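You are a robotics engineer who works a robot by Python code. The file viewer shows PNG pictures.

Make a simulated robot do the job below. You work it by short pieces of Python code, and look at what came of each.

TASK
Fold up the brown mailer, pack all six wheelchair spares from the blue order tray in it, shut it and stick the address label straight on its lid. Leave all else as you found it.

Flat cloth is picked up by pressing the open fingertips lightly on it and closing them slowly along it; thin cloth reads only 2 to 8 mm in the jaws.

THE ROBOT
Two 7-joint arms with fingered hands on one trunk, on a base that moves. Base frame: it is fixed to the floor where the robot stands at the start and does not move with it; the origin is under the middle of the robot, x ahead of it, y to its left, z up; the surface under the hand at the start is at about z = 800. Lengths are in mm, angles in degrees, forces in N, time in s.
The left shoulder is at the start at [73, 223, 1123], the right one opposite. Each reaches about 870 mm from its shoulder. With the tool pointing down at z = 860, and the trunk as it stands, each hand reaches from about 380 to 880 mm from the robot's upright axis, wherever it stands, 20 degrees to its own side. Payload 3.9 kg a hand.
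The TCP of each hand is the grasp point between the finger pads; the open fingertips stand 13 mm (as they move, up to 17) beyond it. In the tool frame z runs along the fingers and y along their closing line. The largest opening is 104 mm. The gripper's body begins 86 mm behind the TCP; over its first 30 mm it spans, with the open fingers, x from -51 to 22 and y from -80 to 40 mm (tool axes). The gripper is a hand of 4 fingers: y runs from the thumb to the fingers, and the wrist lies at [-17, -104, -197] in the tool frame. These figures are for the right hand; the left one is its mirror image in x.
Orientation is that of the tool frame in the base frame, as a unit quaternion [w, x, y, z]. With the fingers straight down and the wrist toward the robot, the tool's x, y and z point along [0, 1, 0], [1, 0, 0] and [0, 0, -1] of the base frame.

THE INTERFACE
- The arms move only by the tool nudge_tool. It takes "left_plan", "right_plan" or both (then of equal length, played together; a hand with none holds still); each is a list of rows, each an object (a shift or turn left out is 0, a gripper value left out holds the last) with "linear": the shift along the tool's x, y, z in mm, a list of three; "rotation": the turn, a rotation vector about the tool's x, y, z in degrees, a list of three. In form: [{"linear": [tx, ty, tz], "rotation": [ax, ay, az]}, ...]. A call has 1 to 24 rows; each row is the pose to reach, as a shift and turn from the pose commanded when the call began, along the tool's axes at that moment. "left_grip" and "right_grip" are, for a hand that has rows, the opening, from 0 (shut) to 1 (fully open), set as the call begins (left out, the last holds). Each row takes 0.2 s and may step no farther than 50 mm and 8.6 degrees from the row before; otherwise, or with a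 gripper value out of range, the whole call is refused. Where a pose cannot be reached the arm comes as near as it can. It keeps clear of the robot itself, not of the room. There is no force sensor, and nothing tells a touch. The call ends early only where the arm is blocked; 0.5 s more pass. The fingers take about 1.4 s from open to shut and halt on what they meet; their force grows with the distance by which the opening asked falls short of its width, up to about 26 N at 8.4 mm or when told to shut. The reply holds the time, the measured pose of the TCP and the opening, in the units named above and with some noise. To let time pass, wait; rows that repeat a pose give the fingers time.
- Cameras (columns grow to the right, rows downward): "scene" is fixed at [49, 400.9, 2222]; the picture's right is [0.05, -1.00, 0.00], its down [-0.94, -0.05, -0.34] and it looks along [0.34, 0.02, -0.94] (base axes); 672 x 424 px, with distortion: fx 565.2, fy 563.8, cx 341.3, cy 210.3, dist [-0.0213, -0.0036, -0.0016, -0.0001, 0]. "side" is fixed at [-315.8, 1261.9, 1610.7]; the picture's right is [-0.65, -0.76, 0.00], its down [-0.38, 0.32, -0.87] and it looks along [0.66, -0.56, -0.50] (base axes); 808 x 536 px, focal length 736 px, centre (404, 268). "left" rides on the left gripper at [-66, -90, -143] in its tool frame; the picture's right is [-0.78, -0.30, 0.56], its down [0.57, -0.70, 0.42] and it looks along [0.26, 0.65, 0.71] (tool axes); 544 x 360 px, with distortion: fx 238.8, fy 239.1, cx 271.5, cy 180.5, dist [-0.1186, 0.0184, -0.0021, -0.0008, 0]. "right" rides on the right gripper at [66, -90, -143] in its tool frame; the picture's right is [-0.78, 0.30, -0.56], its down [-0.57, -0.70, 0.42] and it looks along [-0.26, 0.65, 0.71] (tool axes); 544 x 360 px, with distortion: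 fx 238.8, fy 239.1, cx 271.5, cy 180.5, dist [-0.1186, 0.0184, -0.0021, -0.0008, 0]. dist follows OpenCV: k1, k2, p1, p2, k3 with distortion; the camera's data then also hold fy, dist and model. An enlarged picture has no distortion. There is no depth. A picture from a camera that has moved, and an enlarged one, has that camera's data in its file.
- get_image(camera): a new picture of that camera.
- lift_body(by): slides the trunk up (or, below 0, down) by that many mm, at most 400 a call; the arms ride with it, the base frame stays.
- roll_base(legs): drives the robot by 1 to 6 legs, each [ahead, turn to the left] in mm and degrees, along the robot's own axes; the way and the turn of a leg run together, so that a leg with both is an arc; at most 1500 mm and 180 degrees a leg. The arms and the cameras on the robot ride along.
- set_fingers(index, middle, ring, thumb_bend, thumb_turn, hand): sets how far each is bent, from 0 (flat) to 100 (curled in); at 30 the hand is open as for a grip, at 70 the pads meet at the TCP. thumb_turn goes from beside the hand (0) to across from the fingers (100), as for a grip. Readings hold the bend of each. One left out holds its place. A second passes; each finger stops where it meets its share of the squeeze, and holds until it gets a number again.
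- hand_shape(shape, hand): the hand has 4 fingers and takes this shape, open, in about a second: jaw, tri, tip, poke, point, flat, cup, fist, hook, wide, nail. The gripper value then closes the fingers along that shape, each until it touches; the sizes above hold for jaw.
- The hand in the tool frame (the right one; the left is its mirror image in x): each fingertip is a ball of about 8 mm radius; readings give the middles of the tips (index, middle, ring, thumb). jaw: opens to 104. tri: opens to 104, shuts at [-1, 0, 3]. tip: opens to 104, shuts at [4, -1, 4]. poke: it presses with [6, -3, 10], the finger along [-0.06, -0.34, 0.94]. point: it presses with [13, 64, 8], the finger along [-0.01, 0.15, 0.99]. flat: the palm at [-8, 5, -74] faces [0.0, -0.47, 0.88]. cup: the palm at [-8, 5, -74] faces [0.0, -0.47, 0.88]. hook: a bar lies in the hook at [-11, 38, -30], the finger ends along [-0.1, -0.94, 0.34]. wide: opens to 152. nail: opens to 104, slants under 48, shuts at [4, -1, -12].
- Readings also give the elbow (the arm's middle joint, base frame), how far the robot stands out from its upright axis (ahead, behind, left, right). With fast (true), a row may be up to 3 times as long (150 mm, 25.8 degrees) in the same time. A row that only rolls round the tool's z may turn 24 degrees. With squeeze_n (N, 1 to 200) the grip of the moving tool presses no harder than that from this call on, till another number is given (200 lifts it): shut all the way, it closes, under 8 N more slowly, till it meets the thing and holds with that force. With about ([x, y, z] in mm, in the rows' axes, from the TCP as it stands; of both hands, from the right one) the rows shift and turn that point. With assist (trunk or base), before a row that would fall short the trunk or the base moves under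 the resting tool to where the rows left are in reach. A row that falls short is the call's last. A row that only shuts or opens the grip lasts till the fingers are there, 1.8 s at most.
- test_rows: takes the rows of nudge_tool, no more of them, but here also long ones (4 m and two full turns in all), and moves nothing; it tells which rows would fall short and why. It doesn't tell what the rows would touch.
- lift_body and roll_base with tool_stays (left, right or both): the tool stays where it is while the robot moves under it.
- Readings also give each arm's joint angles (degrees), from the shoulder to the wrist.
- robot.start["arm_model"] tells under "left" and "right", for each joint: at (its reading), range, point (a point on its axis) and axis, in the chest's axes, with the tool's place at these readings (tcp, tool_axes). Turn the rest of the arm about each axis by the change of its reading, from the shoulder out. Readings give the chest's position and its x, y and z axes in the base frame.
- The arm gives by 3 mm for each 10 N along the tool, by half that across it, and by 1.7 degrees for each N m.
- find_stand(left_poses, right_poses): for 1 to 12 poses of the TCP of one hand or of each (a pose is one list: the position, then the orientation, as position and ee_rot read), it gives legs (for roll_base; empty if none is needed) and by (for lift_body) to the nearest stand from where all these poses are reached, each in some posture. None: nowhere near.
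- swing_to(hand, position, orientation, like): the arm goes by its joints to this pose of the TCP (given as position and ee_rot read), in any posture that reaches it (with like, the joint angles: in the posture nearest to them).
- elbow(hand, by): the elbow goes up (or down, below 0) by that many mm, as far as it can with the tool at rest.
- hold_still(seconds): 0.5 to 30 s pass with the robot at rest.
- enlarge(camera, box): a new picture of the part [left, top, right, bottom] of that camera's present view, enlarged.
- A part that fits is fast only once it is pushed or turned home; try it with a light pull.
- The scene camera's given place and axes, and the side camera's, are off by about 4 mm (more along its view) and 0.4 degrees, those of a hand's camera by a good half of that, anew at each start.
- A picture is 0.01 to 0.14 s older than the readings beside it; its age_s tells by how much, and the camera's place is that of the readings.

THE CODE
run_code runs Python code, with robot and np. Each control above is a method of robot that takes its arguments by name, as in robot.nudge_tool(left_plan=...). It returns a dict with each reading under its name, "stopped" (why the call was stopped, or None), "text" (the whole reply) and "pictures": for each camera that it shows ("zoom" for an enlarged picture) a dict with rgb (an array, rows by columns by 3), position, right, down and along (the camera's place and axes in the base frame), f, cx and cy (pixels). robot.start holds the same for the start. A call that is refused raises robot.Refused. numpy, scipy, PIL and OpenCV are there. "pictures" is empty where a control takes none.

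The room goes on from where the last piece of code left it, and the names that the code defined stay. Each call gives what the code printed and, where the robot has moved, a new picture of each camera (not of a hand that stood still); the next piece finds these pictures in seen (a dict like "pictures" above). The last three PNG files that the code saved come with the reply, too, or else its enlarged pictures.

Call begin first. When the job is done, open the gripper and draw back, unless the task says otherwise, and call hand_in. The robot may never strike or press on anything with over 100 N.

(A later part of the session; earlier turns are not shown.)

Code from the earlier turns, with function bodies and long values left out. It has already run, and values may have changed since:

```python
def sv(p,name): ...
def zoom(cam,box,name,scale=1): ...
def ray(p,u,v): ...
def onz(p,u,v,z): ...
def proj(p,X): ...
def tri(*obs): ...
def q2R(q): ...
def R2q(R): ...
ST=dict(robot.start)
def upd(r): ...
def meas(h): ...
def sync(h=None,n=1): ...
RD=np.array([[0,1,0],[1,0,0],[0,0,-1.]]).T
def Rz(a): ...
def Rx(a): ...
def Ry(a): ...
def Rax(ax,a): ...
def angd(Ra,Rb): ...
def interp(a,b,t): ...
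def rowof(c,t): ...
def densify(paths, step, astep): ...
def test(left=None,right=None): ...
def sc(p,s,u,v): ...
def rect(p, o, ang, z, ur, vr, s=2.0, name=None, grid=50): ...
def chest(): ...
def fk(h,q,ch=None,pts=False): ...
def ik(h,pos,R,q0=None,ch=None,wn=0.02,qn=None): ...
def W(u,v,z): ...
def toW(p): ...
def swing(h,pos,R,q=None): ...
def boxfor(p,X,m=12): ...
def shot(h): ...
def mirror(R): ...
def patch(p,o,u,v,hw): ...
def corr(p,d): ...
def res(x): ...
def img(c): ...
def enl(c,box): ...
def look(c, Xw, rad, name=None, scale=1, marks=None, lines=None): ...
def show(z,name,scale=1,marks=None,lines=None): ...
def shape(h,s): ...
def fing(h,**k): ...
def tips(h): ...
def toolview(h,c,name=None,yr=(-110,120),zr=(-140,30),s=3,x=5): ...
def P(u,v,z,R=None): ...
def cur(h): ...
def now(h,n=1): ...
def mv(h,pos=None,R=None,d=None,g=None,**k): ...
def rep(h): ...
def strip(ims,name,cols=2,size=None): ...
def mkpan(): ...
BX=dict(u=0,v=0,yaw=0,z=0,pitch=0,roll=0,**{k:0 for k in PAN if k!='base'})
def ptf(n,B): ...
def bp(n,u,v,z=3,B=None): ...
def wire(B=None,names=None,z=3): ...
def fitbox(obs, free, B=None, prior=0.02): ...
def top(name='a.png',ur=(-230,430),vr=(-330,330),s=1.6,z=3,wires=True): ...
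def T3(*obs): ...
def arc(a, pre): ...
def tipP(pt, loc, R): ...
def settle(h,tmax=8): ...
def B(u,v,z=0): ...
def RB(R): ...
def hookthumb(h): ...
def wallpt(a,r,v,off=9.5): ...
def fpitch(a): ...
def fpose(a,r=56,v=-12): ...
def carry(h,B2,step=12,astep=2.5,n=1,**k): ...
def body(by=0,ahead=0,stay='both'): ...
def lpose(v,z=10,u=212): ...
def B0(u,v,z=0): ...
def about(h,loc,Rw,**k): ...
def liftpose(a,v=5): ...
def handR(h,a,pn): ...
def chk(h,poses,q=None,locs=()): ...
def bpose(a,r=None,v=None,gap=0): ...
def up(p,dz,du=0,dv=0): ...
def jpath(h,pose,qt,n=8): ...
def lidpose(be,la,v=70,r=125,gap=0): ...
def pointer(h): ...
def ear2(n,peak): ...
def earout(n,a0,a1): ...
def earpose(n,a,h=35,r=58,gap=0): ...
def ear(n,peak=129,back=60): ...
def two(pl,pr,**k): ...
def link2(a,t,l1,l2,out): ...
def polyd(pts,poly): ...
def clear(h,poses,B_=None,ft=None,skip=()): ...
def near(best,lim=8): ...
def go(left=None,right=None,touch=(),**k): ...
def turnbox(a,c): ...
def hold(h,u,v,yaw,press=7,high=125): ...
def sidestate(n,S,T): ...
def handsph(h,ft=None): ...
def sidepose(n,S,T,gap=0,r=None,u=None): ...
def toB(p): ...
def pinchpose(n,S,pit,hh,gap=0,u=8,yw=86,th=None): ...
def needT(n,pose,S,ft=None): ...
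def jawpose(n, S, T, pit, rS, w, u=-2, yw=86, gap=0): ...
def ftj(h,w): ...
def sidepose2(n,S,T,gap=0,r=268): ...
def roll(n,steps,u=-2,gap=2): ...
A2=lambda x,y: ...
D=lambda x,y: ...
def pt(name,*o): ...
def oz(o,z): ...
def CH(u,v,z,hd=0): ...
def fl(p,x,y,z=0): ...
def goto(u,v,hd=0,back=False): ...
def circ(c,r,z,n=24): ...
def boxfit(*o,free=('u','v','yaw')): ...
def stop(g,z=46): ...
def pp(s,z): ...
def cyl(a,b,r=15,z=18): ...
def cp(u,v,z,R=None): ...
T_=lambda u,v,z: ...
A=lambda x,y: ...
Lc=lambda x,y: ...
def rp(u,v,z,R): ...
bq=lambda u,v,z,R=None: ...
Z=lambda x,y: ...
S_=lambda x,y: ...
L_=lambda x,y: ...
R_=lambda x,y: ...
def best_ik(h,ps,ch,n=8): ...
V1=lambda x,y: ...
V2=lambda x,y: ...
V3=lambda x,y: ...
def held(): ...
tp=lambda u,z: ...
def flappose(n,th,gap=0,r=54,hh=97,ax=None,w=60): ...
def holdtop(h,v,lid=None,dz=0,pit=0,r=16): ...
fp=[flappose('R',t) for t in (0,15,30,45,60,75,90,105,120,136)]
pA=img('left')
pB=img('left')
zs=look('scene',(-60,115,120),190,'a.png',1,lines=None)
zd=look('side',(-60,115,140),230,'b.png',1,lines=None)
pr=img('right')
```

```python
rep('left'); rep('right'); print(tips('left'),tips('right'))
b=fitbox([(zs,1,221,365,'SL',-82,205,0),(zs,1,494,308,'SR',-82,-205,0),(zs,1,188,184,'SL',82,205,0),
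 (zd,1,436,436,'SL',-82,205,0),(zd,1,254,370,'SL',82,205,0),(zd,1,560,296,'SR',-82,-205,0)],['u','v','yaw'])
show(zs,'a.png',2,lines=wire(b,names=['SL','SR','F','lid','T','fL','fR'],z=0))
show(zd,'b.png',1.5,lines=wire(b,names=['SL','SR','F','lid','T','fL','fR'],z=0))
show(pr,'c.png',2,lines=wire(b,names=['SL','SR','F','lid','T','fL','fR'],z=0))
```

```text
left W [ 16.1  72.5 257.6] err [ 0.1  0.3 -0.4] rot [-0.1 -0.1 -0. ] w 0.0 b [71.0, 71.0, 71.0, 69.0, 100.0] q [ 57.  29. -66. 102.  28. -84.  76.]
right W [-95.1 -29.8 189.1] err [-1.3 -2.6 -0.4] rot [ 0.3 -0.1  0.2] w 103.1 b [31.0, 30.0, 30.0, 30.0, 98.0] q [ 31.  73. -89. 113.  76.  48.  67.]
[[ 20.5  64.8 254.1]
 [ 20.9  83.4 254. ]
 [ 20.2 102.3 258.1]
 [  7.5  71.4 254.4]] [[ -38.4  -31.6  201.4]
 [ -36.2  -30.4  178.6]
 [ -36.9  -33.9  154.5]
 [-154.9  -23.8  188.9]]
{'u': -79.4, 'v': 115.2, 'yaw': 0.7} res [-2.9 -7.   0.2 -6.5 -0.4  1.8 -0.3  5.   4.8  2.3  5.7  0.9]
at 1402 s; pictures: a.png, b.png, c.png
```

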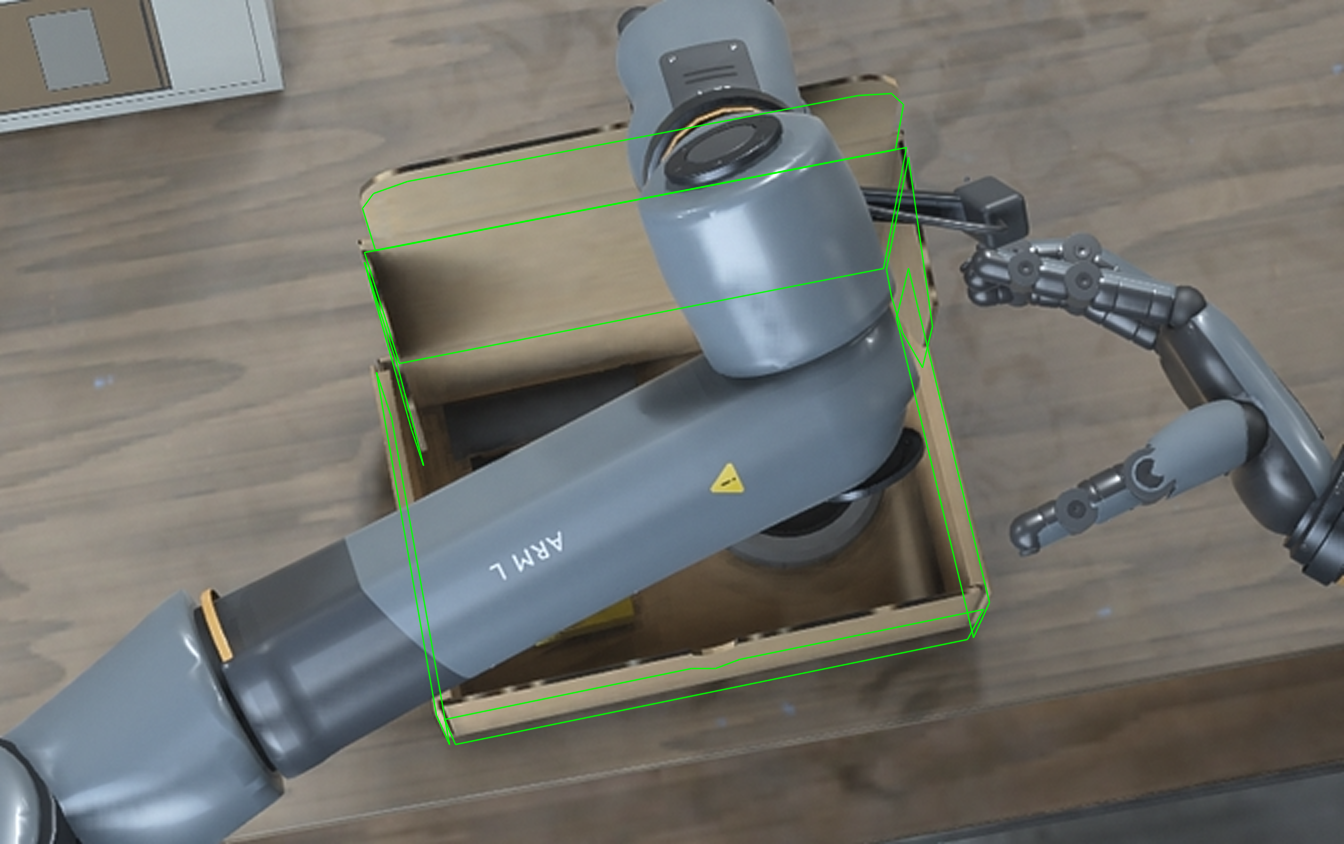

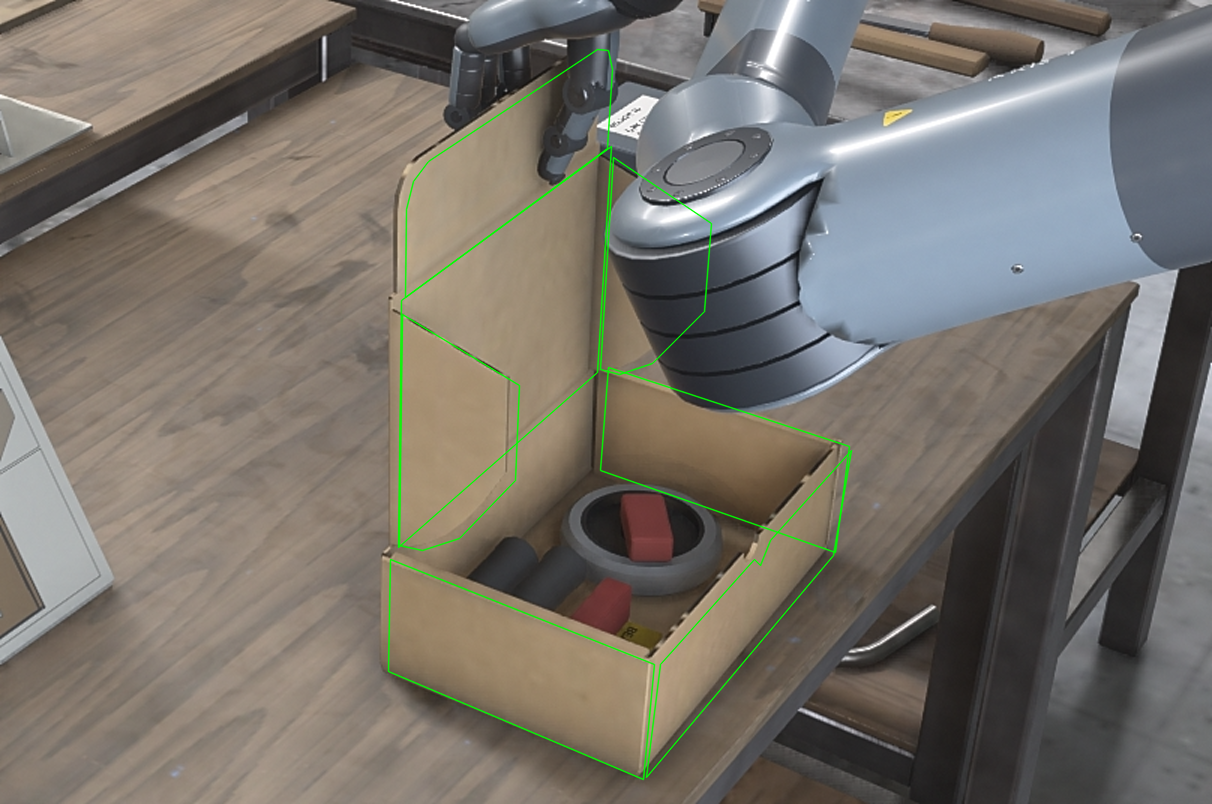

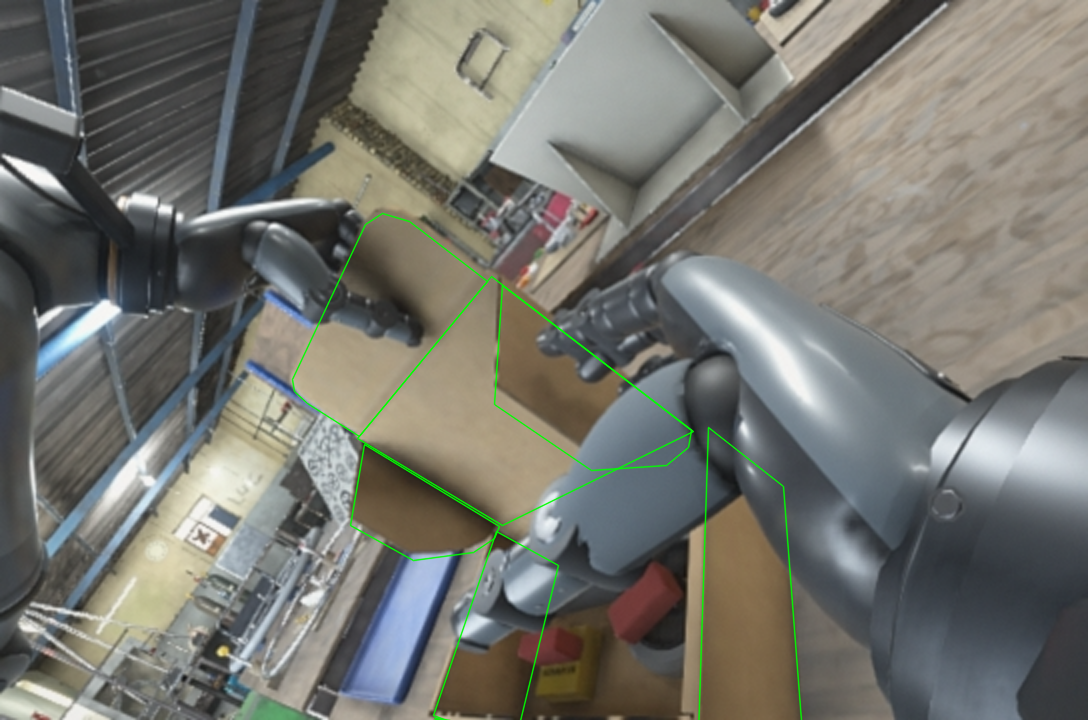

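```python
b=fitbox([(zs,2,436,704,'SL',-82,205,0),(zs,2,988,586,'SR',-82,-205,0),(zs,2,374,365,'SL',82,205,0),
 (zd,1.5,645,658,'SL',-82,205,0),(zd,1.5,382,553,'SL',82,205,0),(zd,1.5,841,442,'SR',-82,-205,0)],['u','v','yaw'])
b=fitbox([(zd,1.5,391,297,'lid',318.5,116.5,0),(zs,2,360,243,'lid',318.5,116.5,0),(zd,1.5,507,376,'fL',287,185,0),(pr,2,496,386,'fR',287,-185,0),(pr,2,499,277,'fR',311,-116,0),(pr,2,350,518,'fL',287,185,0)],['lid','fL','fR'],B=b)
show(zs,'a.png',2,lines=wire(b,names=['SL','SR','F','lid','T','fL','fR'],z=0))
show(zd,'b.png',1.5,lines=wire(b,names=['SL','SR','F','lid','T','fL','fR'],z=0))
show(pr,'c.png',2,lines=wire(b,names=['SL','SR','F','lid','T','fL','fR'],z=0))
```

```text
{'u': -73.5, 'v': 114.5, 'yaw': 1.1} res [ 0.4 -0.2  0.1  0.9  0.2 -1.5  0.5  0.5  0.2  1.7 -0.7 -0.4]
{'lid': 0.2, 'fL': 93.9, 'fR': 92.3} res [-0.2 -0.2  1.  -2.4  0.6  2.9  1.8  2.1  4.5 -0.2  2.7 -0.2]
at 1402 s; pictures: a.png, b.png, c.png
```

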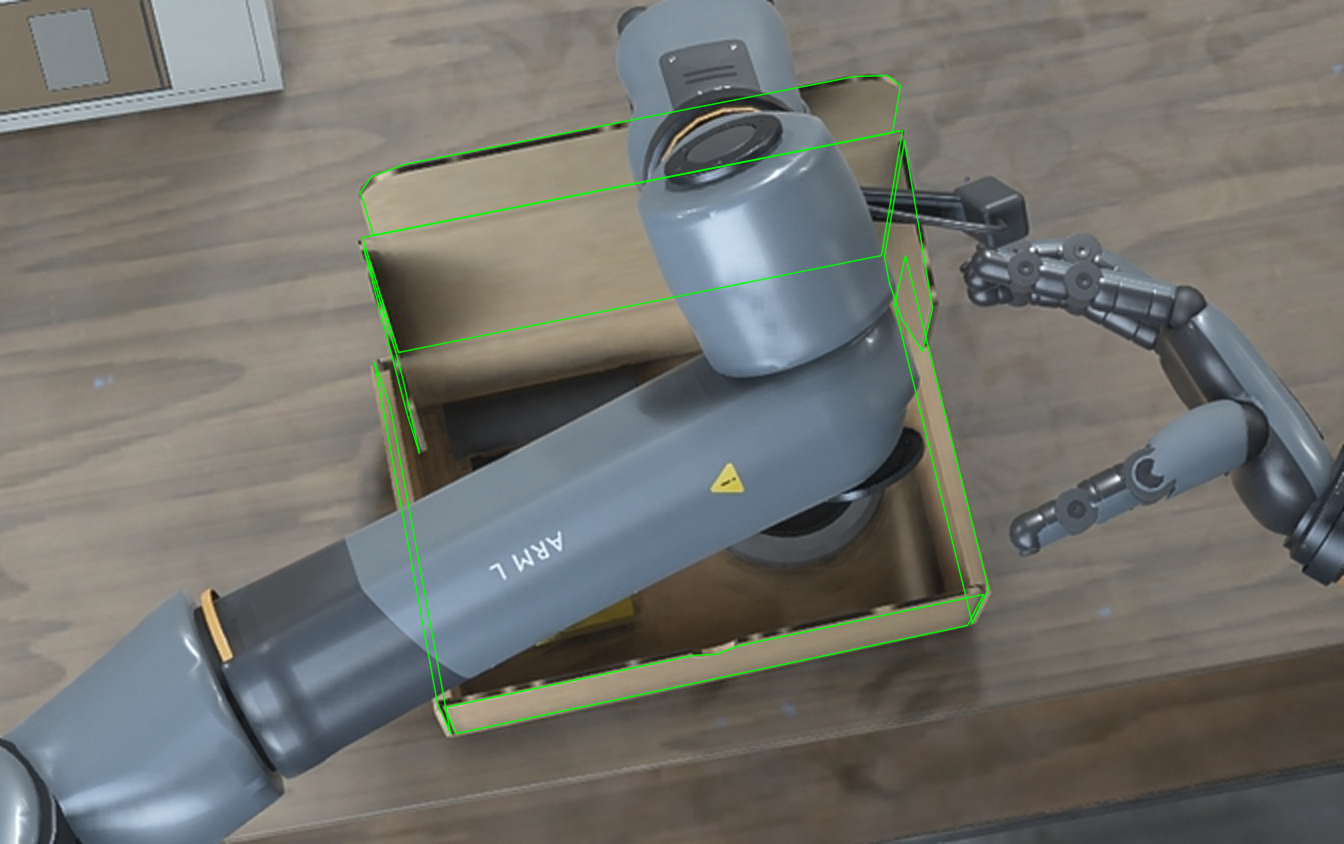

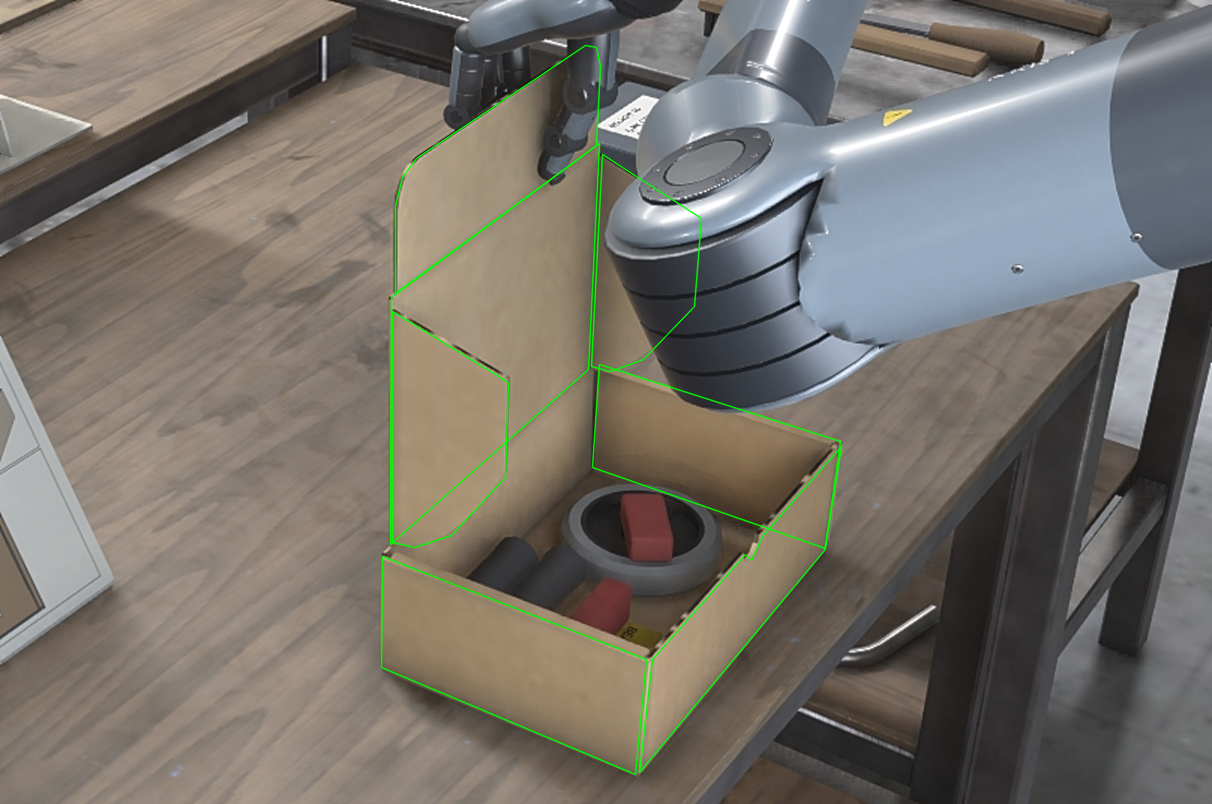

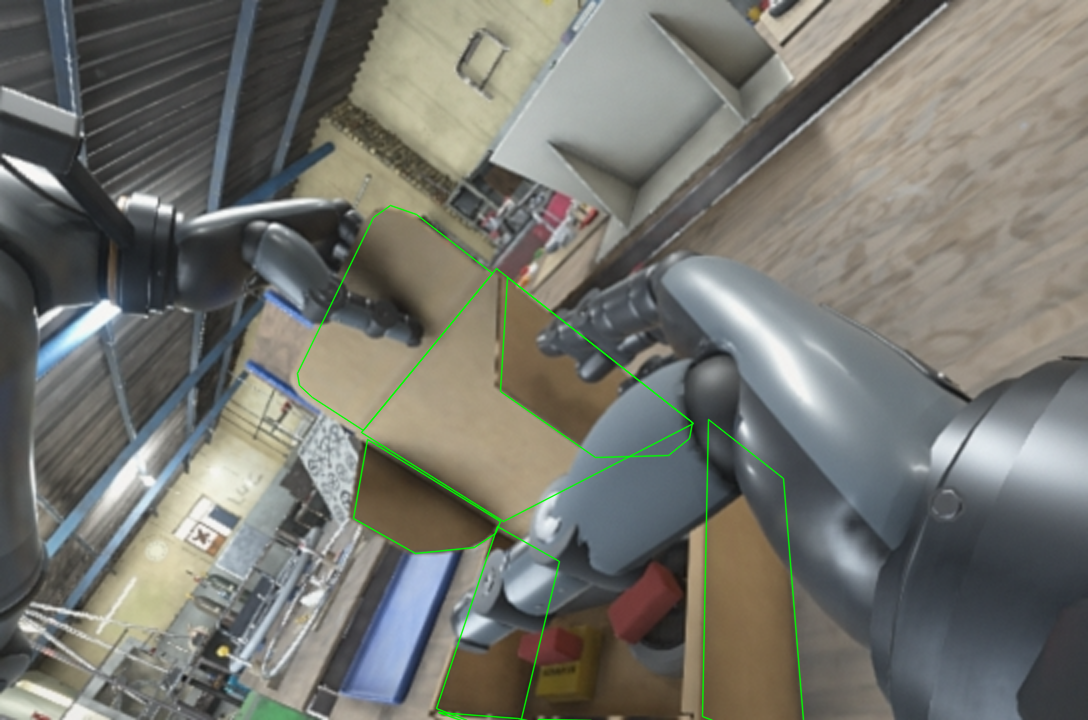

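```python
BX.update(b)
z1=look('scene',bp('fR',250,-150,0),55,None)
show(z1,'a.png',2)
show(z1,'b.png',2,lines=wire(dict(BX,fR=90),names=['SR','IR','lid','fR'],z=0))
z2=look('scene',bp('fL',250,150,0),55,None)
show(z2,'c.png',2,lines=wire(dict(BX,fL=90),names=['SL','IL','lid','fL'],z=0))
```

```text
at 1402 s; pictures: a.png, b.png, c.png
```

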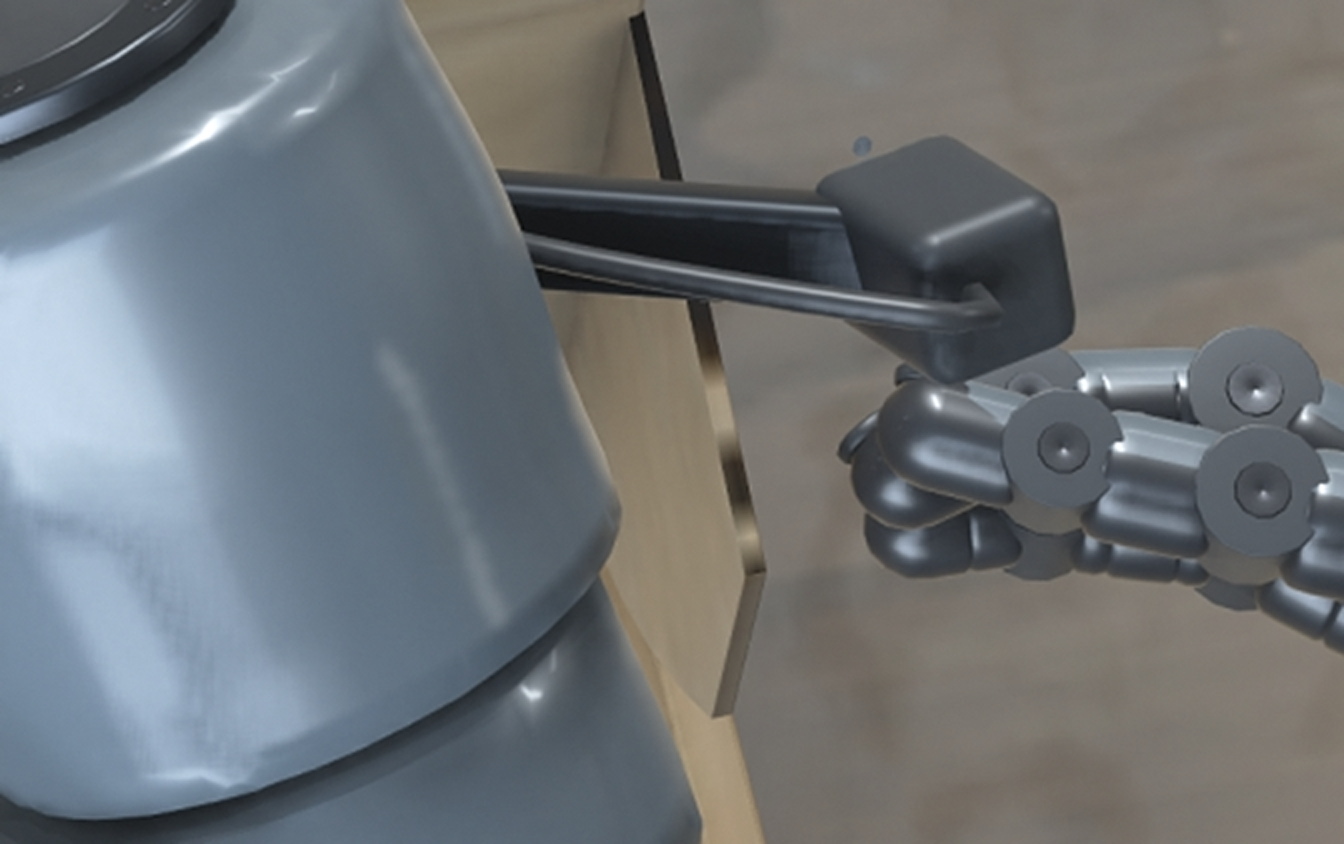

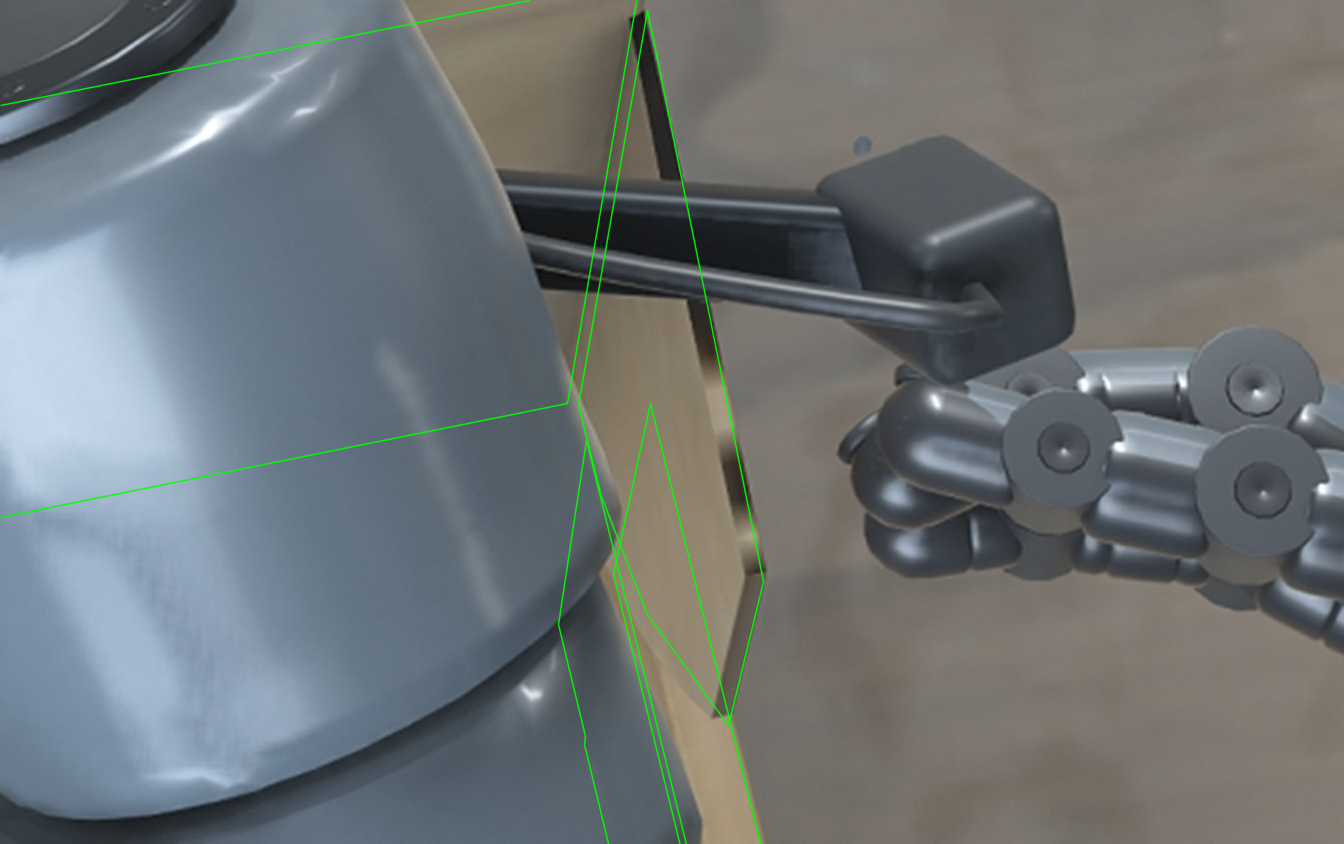

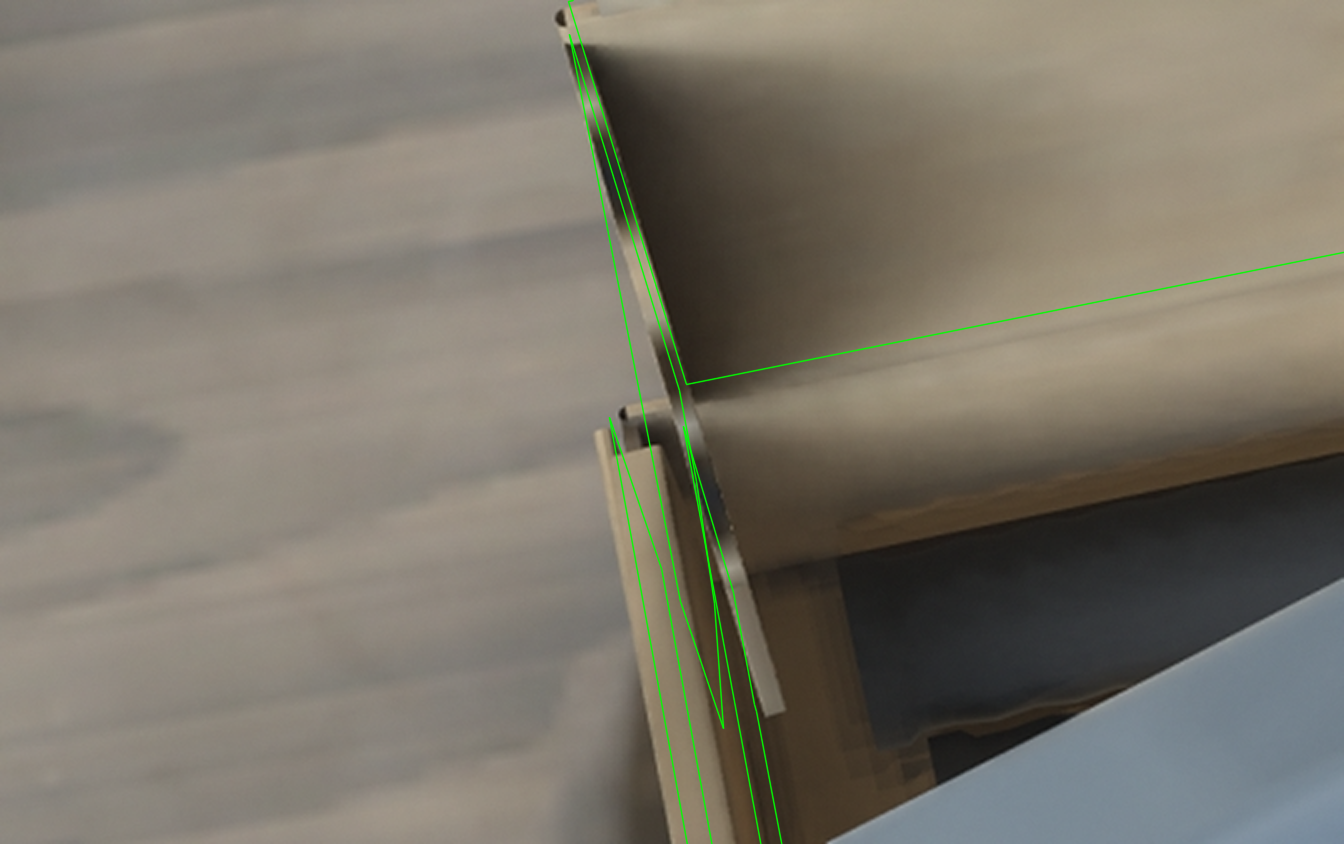

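```python
new=dict(BX); BX.update(u=-69.5,v=114.9,yaw=1.6,lid=0.65)
path=[flappose('R',t) for t in (90,100,110,120,128,135.5)]
back=[flappose('R',t) for t in (125,110,95)]+[flappose('R',85,gap=14)]
BX.update(new)
go(right=path,touch='all',step=8,astep=4,quiet=True); rep('right')
z1=look('scene',bp('fR',250,-150,0),55,None); show(z1,'a.png',1.5)
go(right=back,touch='all',step=10,astep=5,quiet=True)
upd(robot.hold_still(seconds=1))
z1=look('scene',bp('fR',250,-150,0),55,None)
show(z1,'b.png',2,lines=wire(dict(BX,fR=90),names=['SR','lid','fR'],z=0))
```

```text
right W [-80.   58.3 189.2] err [ 0.4 -3.7 -0.2] rot [-0.2  0.  -0.1] w 102.2 b [31.0, 30.0, 30.0, 30.0, 98.0] q [ 24.  52. -77. 119. 116.  64.  19.]
at 1409 s; pictures: scene, side, a.png, b.png
```

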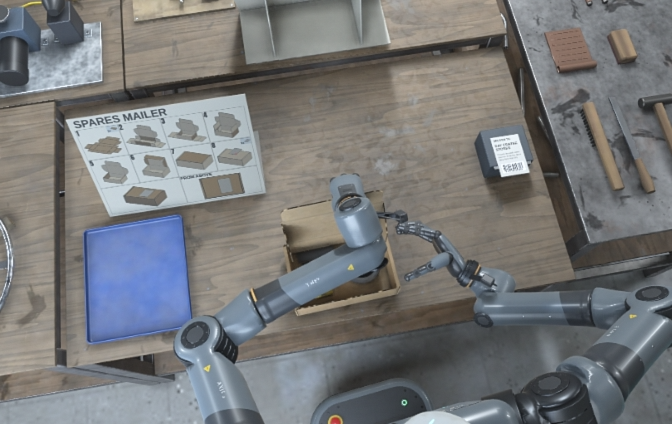

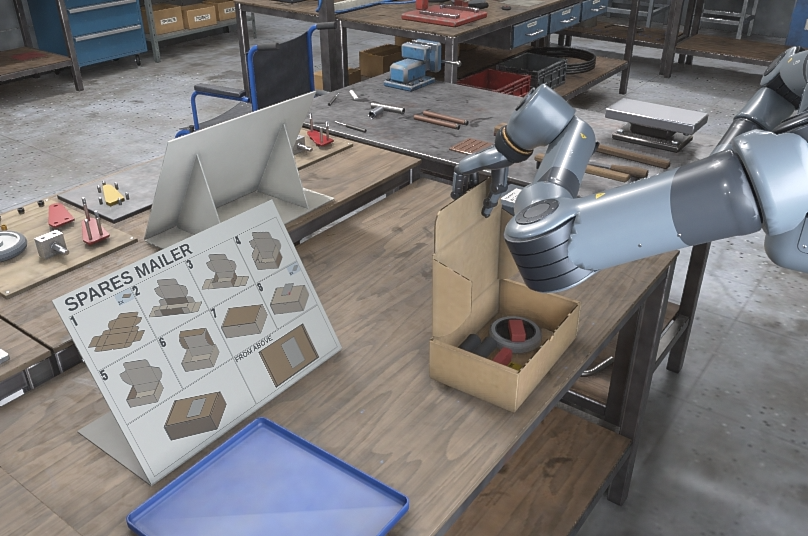

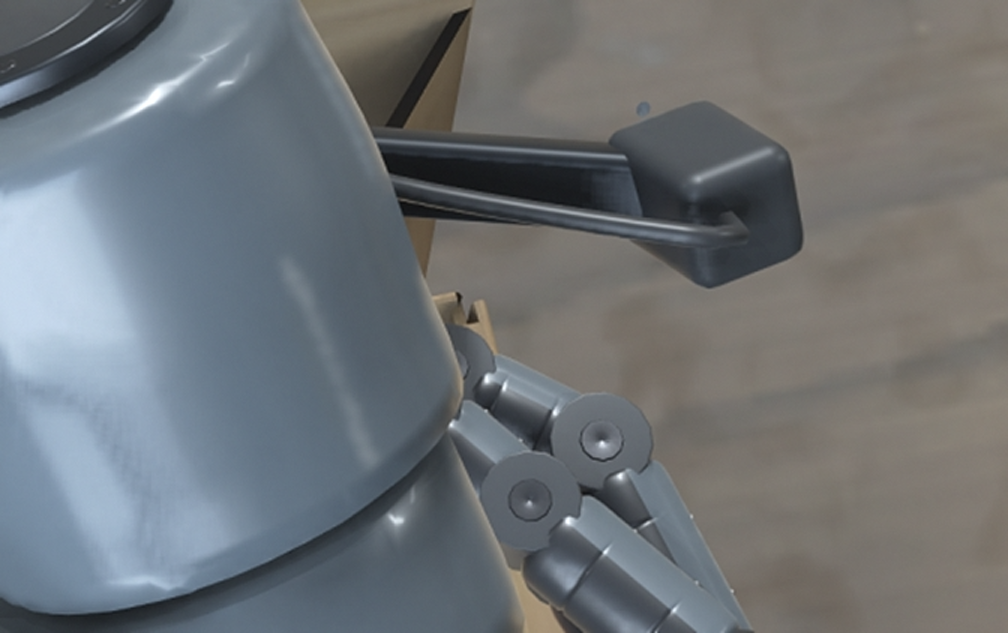

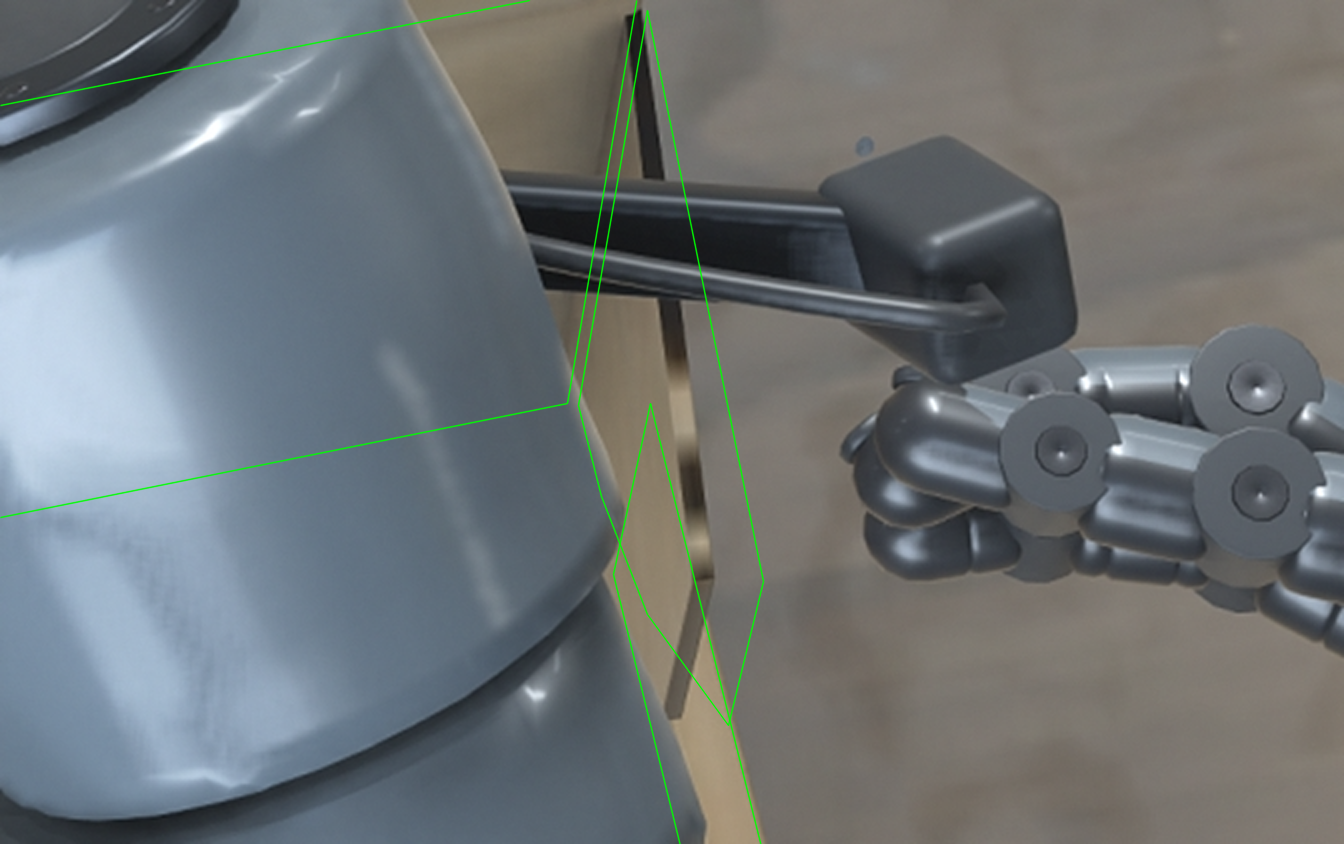

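```python
BX.update(fL=95.5,fR=95)
print([(j['range']) for j in robot.start['arm_model']['left']['joints']] if 'joints' in robot.start['arm_model']['left'] else robot.start['arm_model']['left'].keys())
print(RD, Ry(20)@RD)
def lidpose(L,r=28,gap=0,pit=None,v=0):
    b=dict(BX,lid=L); pt=bp('T',318.5+r,v,-8-gap,b)
    pit=np.interp(L,[0,30,90],[8,0,0]) if pit is None else pit
    return tipP(pt,[11,60,4],RB(Ry(pit)@RD))
ft=ftj('left',60)
for L in (0,10,20,30,45,60,75,88):
    p=lidpose(L); c=clear('left',[p],dict(BX,lid=L),ft)
    print(L,{k:v[:2] for k,v in c.items() if v[0]<20})
chk('left',[lidpose(L) for L in (0,15,30,45,60,75,88)])
```

```text
dict_keys(['at', 'range', 'point', 'axis', 'slides', 'tcp', 'tool_axes'])
[[ 0.  1.  0.]
 [ 1.  0.  0.]
 [ 0.  0. -1.]] [[ 0.   0.9 -0.3]
 [ 1.   0.   0. ]
 [ 0.  -0.3 -0.9]]
0 {'T': (-10.8, 'index')}
10 {'T': (-5.3, 'index')}
20 {'T': (0.0, 'indextip')}
30 {'T': (-0.0, 'middletip')}
45 {'T': (0.0, 'indextip')}
60 {'T': (0.0, 'indextip')}
75 {'T': (-0.0, 'middletip')}
88 {'T': (0.0, 'indextip')}
[ 55.  35. -60. 113.  38. -93.  74.] e0/0 wr [-113.  120.  488.] el [-274.  422.  412.] cam [-104.   37.  433.] []
[ 50.  38. -63. 125.  30. -95.  80.] e0/0 wr [-176.  118.  475.] el [-293.  439.  397.] cam [-164.   36.  421.] []
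[ 45.  40. -70. 132.  19. -97.  86.] e0/0 wr [-237.  117.  449.] el [-314.  451.  381.] cam [-221.   35.  396.] []
[ 41.  41. -77. 136.  11. -98.  89.] e0/0 wr [-277.  117.  422.] el [-331.  457.  367.] cam [-261.   34.  369.] []
[ 38.  41. -84. 136.   3. -96.  93.] e0/0 wr [-310.  116.  386.] el [-349.  460.  353.] cam [-294.   33.  332.] []
[ 34.  41. -90. 132.  -4. -92.  96.] e0/0 wr [-331.  116.  343.] el [-366.  461.  341.] cam [-315.   33.  289.] []
[ 32.  40. -93. 126.  -8. -88.  99.] e0/0 wr [-341.  115.  301.] el [-376.  459.  332.] cam [-325.   33.  248.] []
at 1409 s; pictures: none, as the robot has not moved
```

```python
print(np.array(robot.start['arm_model']['left']['range']).round(), np.array(robot.start['arm_model']['right']['range']).round())
mv('right',d=[0,-40,0])
def pinchpose(L,pit):
    b=dict(BX,lid=L); pt=bp('T',318.5+16,-42.7,1.5,b); return tipP(pt,[0,0,3],RB(Ry(pit)@RD))
print(toW(pinchpose(0,0)[0]),cur('left')[0])
for L,pit in ((0,0),(15,-8),(30,-15),(45,-25)):
    c=clear('left',[pinchpose(L,pit)],dict(BX,lid=L),ftj('left',9.5)); print(L,{k:v[:2] for k,v in c.items() if v[0]<20})
chk('left',[pinchpose(L,p) for L,p in ((0,0),(15,-8),(30,-15),(45,-25))])
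```

```text
[[ -66.  170.]
 [ -23.  147.]
 [-147.  147.]
 [   2.  144.]
 [-164.  164.]
 [-115.  115.]
 [-172.  172.]] [[ -66.  170.]
 [ -23.  147.]
 [-147.  147.]
 [   2.  144.]
 [-164.  164.]
 [-115.  115.]
 [-172.  172.]]
[ 13.6  73.4 257.9] [ 16.   72.3 258. ]
0 {'lid': (8.4, 'indextip'), 'T': (-0.1, 'ringtip')}
15 {'lid': (7.4, 'middletip'), 'T': (-0.2, 'middletip')}
30 {'lid': (6.1, 'middletip'), 'T': (-0.6, 'thumb')}
45 {'lid': (5.3, 'indextip'), 'T': (-2.0, 'thumb')}
[ 57.  29. -66. 102.  28. -84.  76.] e0/0 wr [-91.  88. 455.] el [-259.  392.  409.] cam [-75.   6. 401.] []
[ 52.  32. -71. 114.  14. -87.  83.] e0/0 wr [-163.   87.  433.] el [-280.  413.  391.] cam [-140.    5.  382.] []
[ 47.  34. -78. 120.  -1. -89.  90.] e0/0 wr [-227.   86.  399.] el [-300.  425.  373.] cam [-197.    4.  351.] []
[ 43.  34. -89. 120. -20. -90.  98.] e0/0 wr [-290.   85.  343.] el [-320.  429.  354.] cam [-253.    2.  301.] []
at 1410 s; pictures: scene, right, side
```

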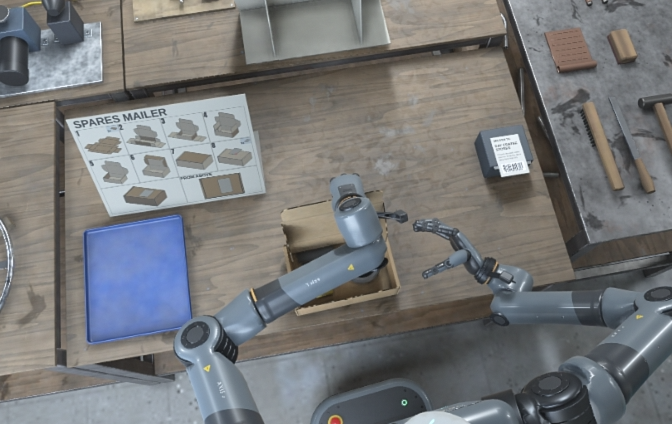

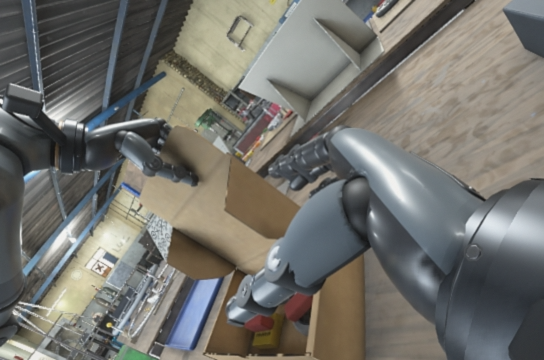

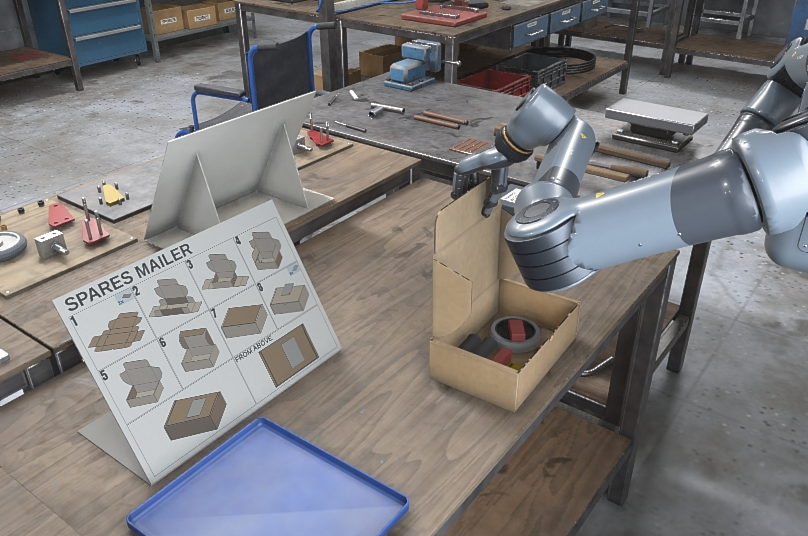

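```python
off=cur('left')[0]-toW(pinchpose(0,0)[0]); print(off)
def pp(L): return up(pinchpose(L,-L/2),off[2],off[0],off[1])
go(left=[pp(L) for L in (5,10,15,20)],touch='all',step=8,quiet=True); BX['lid']=20; rep('left')
zs=look('scene',(-60,115,120),170,None); show(zs,'a.png',2,lines=wire(names=['SL','SR','F'],z=0))
zd=look('side',(-60,115,140),200,None); show(zd,'b.png',1.5,lines=wire(names=['SL','lid'],z=0))
zr=look('right',bp('fR',200,-150,0),90,'c.png',2)
```

```text
[ 2.4 -1.1  0. ]
left W [-44.   69.4 251.4] err [ 0.3 -1.7  2.7] rot [-0.3 -0.1 -0.1] w 0.0 b [70.0, 71.0, 71.0, 69.0, 100.0] q [ 50.  33. -72. 116.  10. -87.  85.]
at 1412 s; pictures: scene, left, side, a.png, b.png, c.png
```

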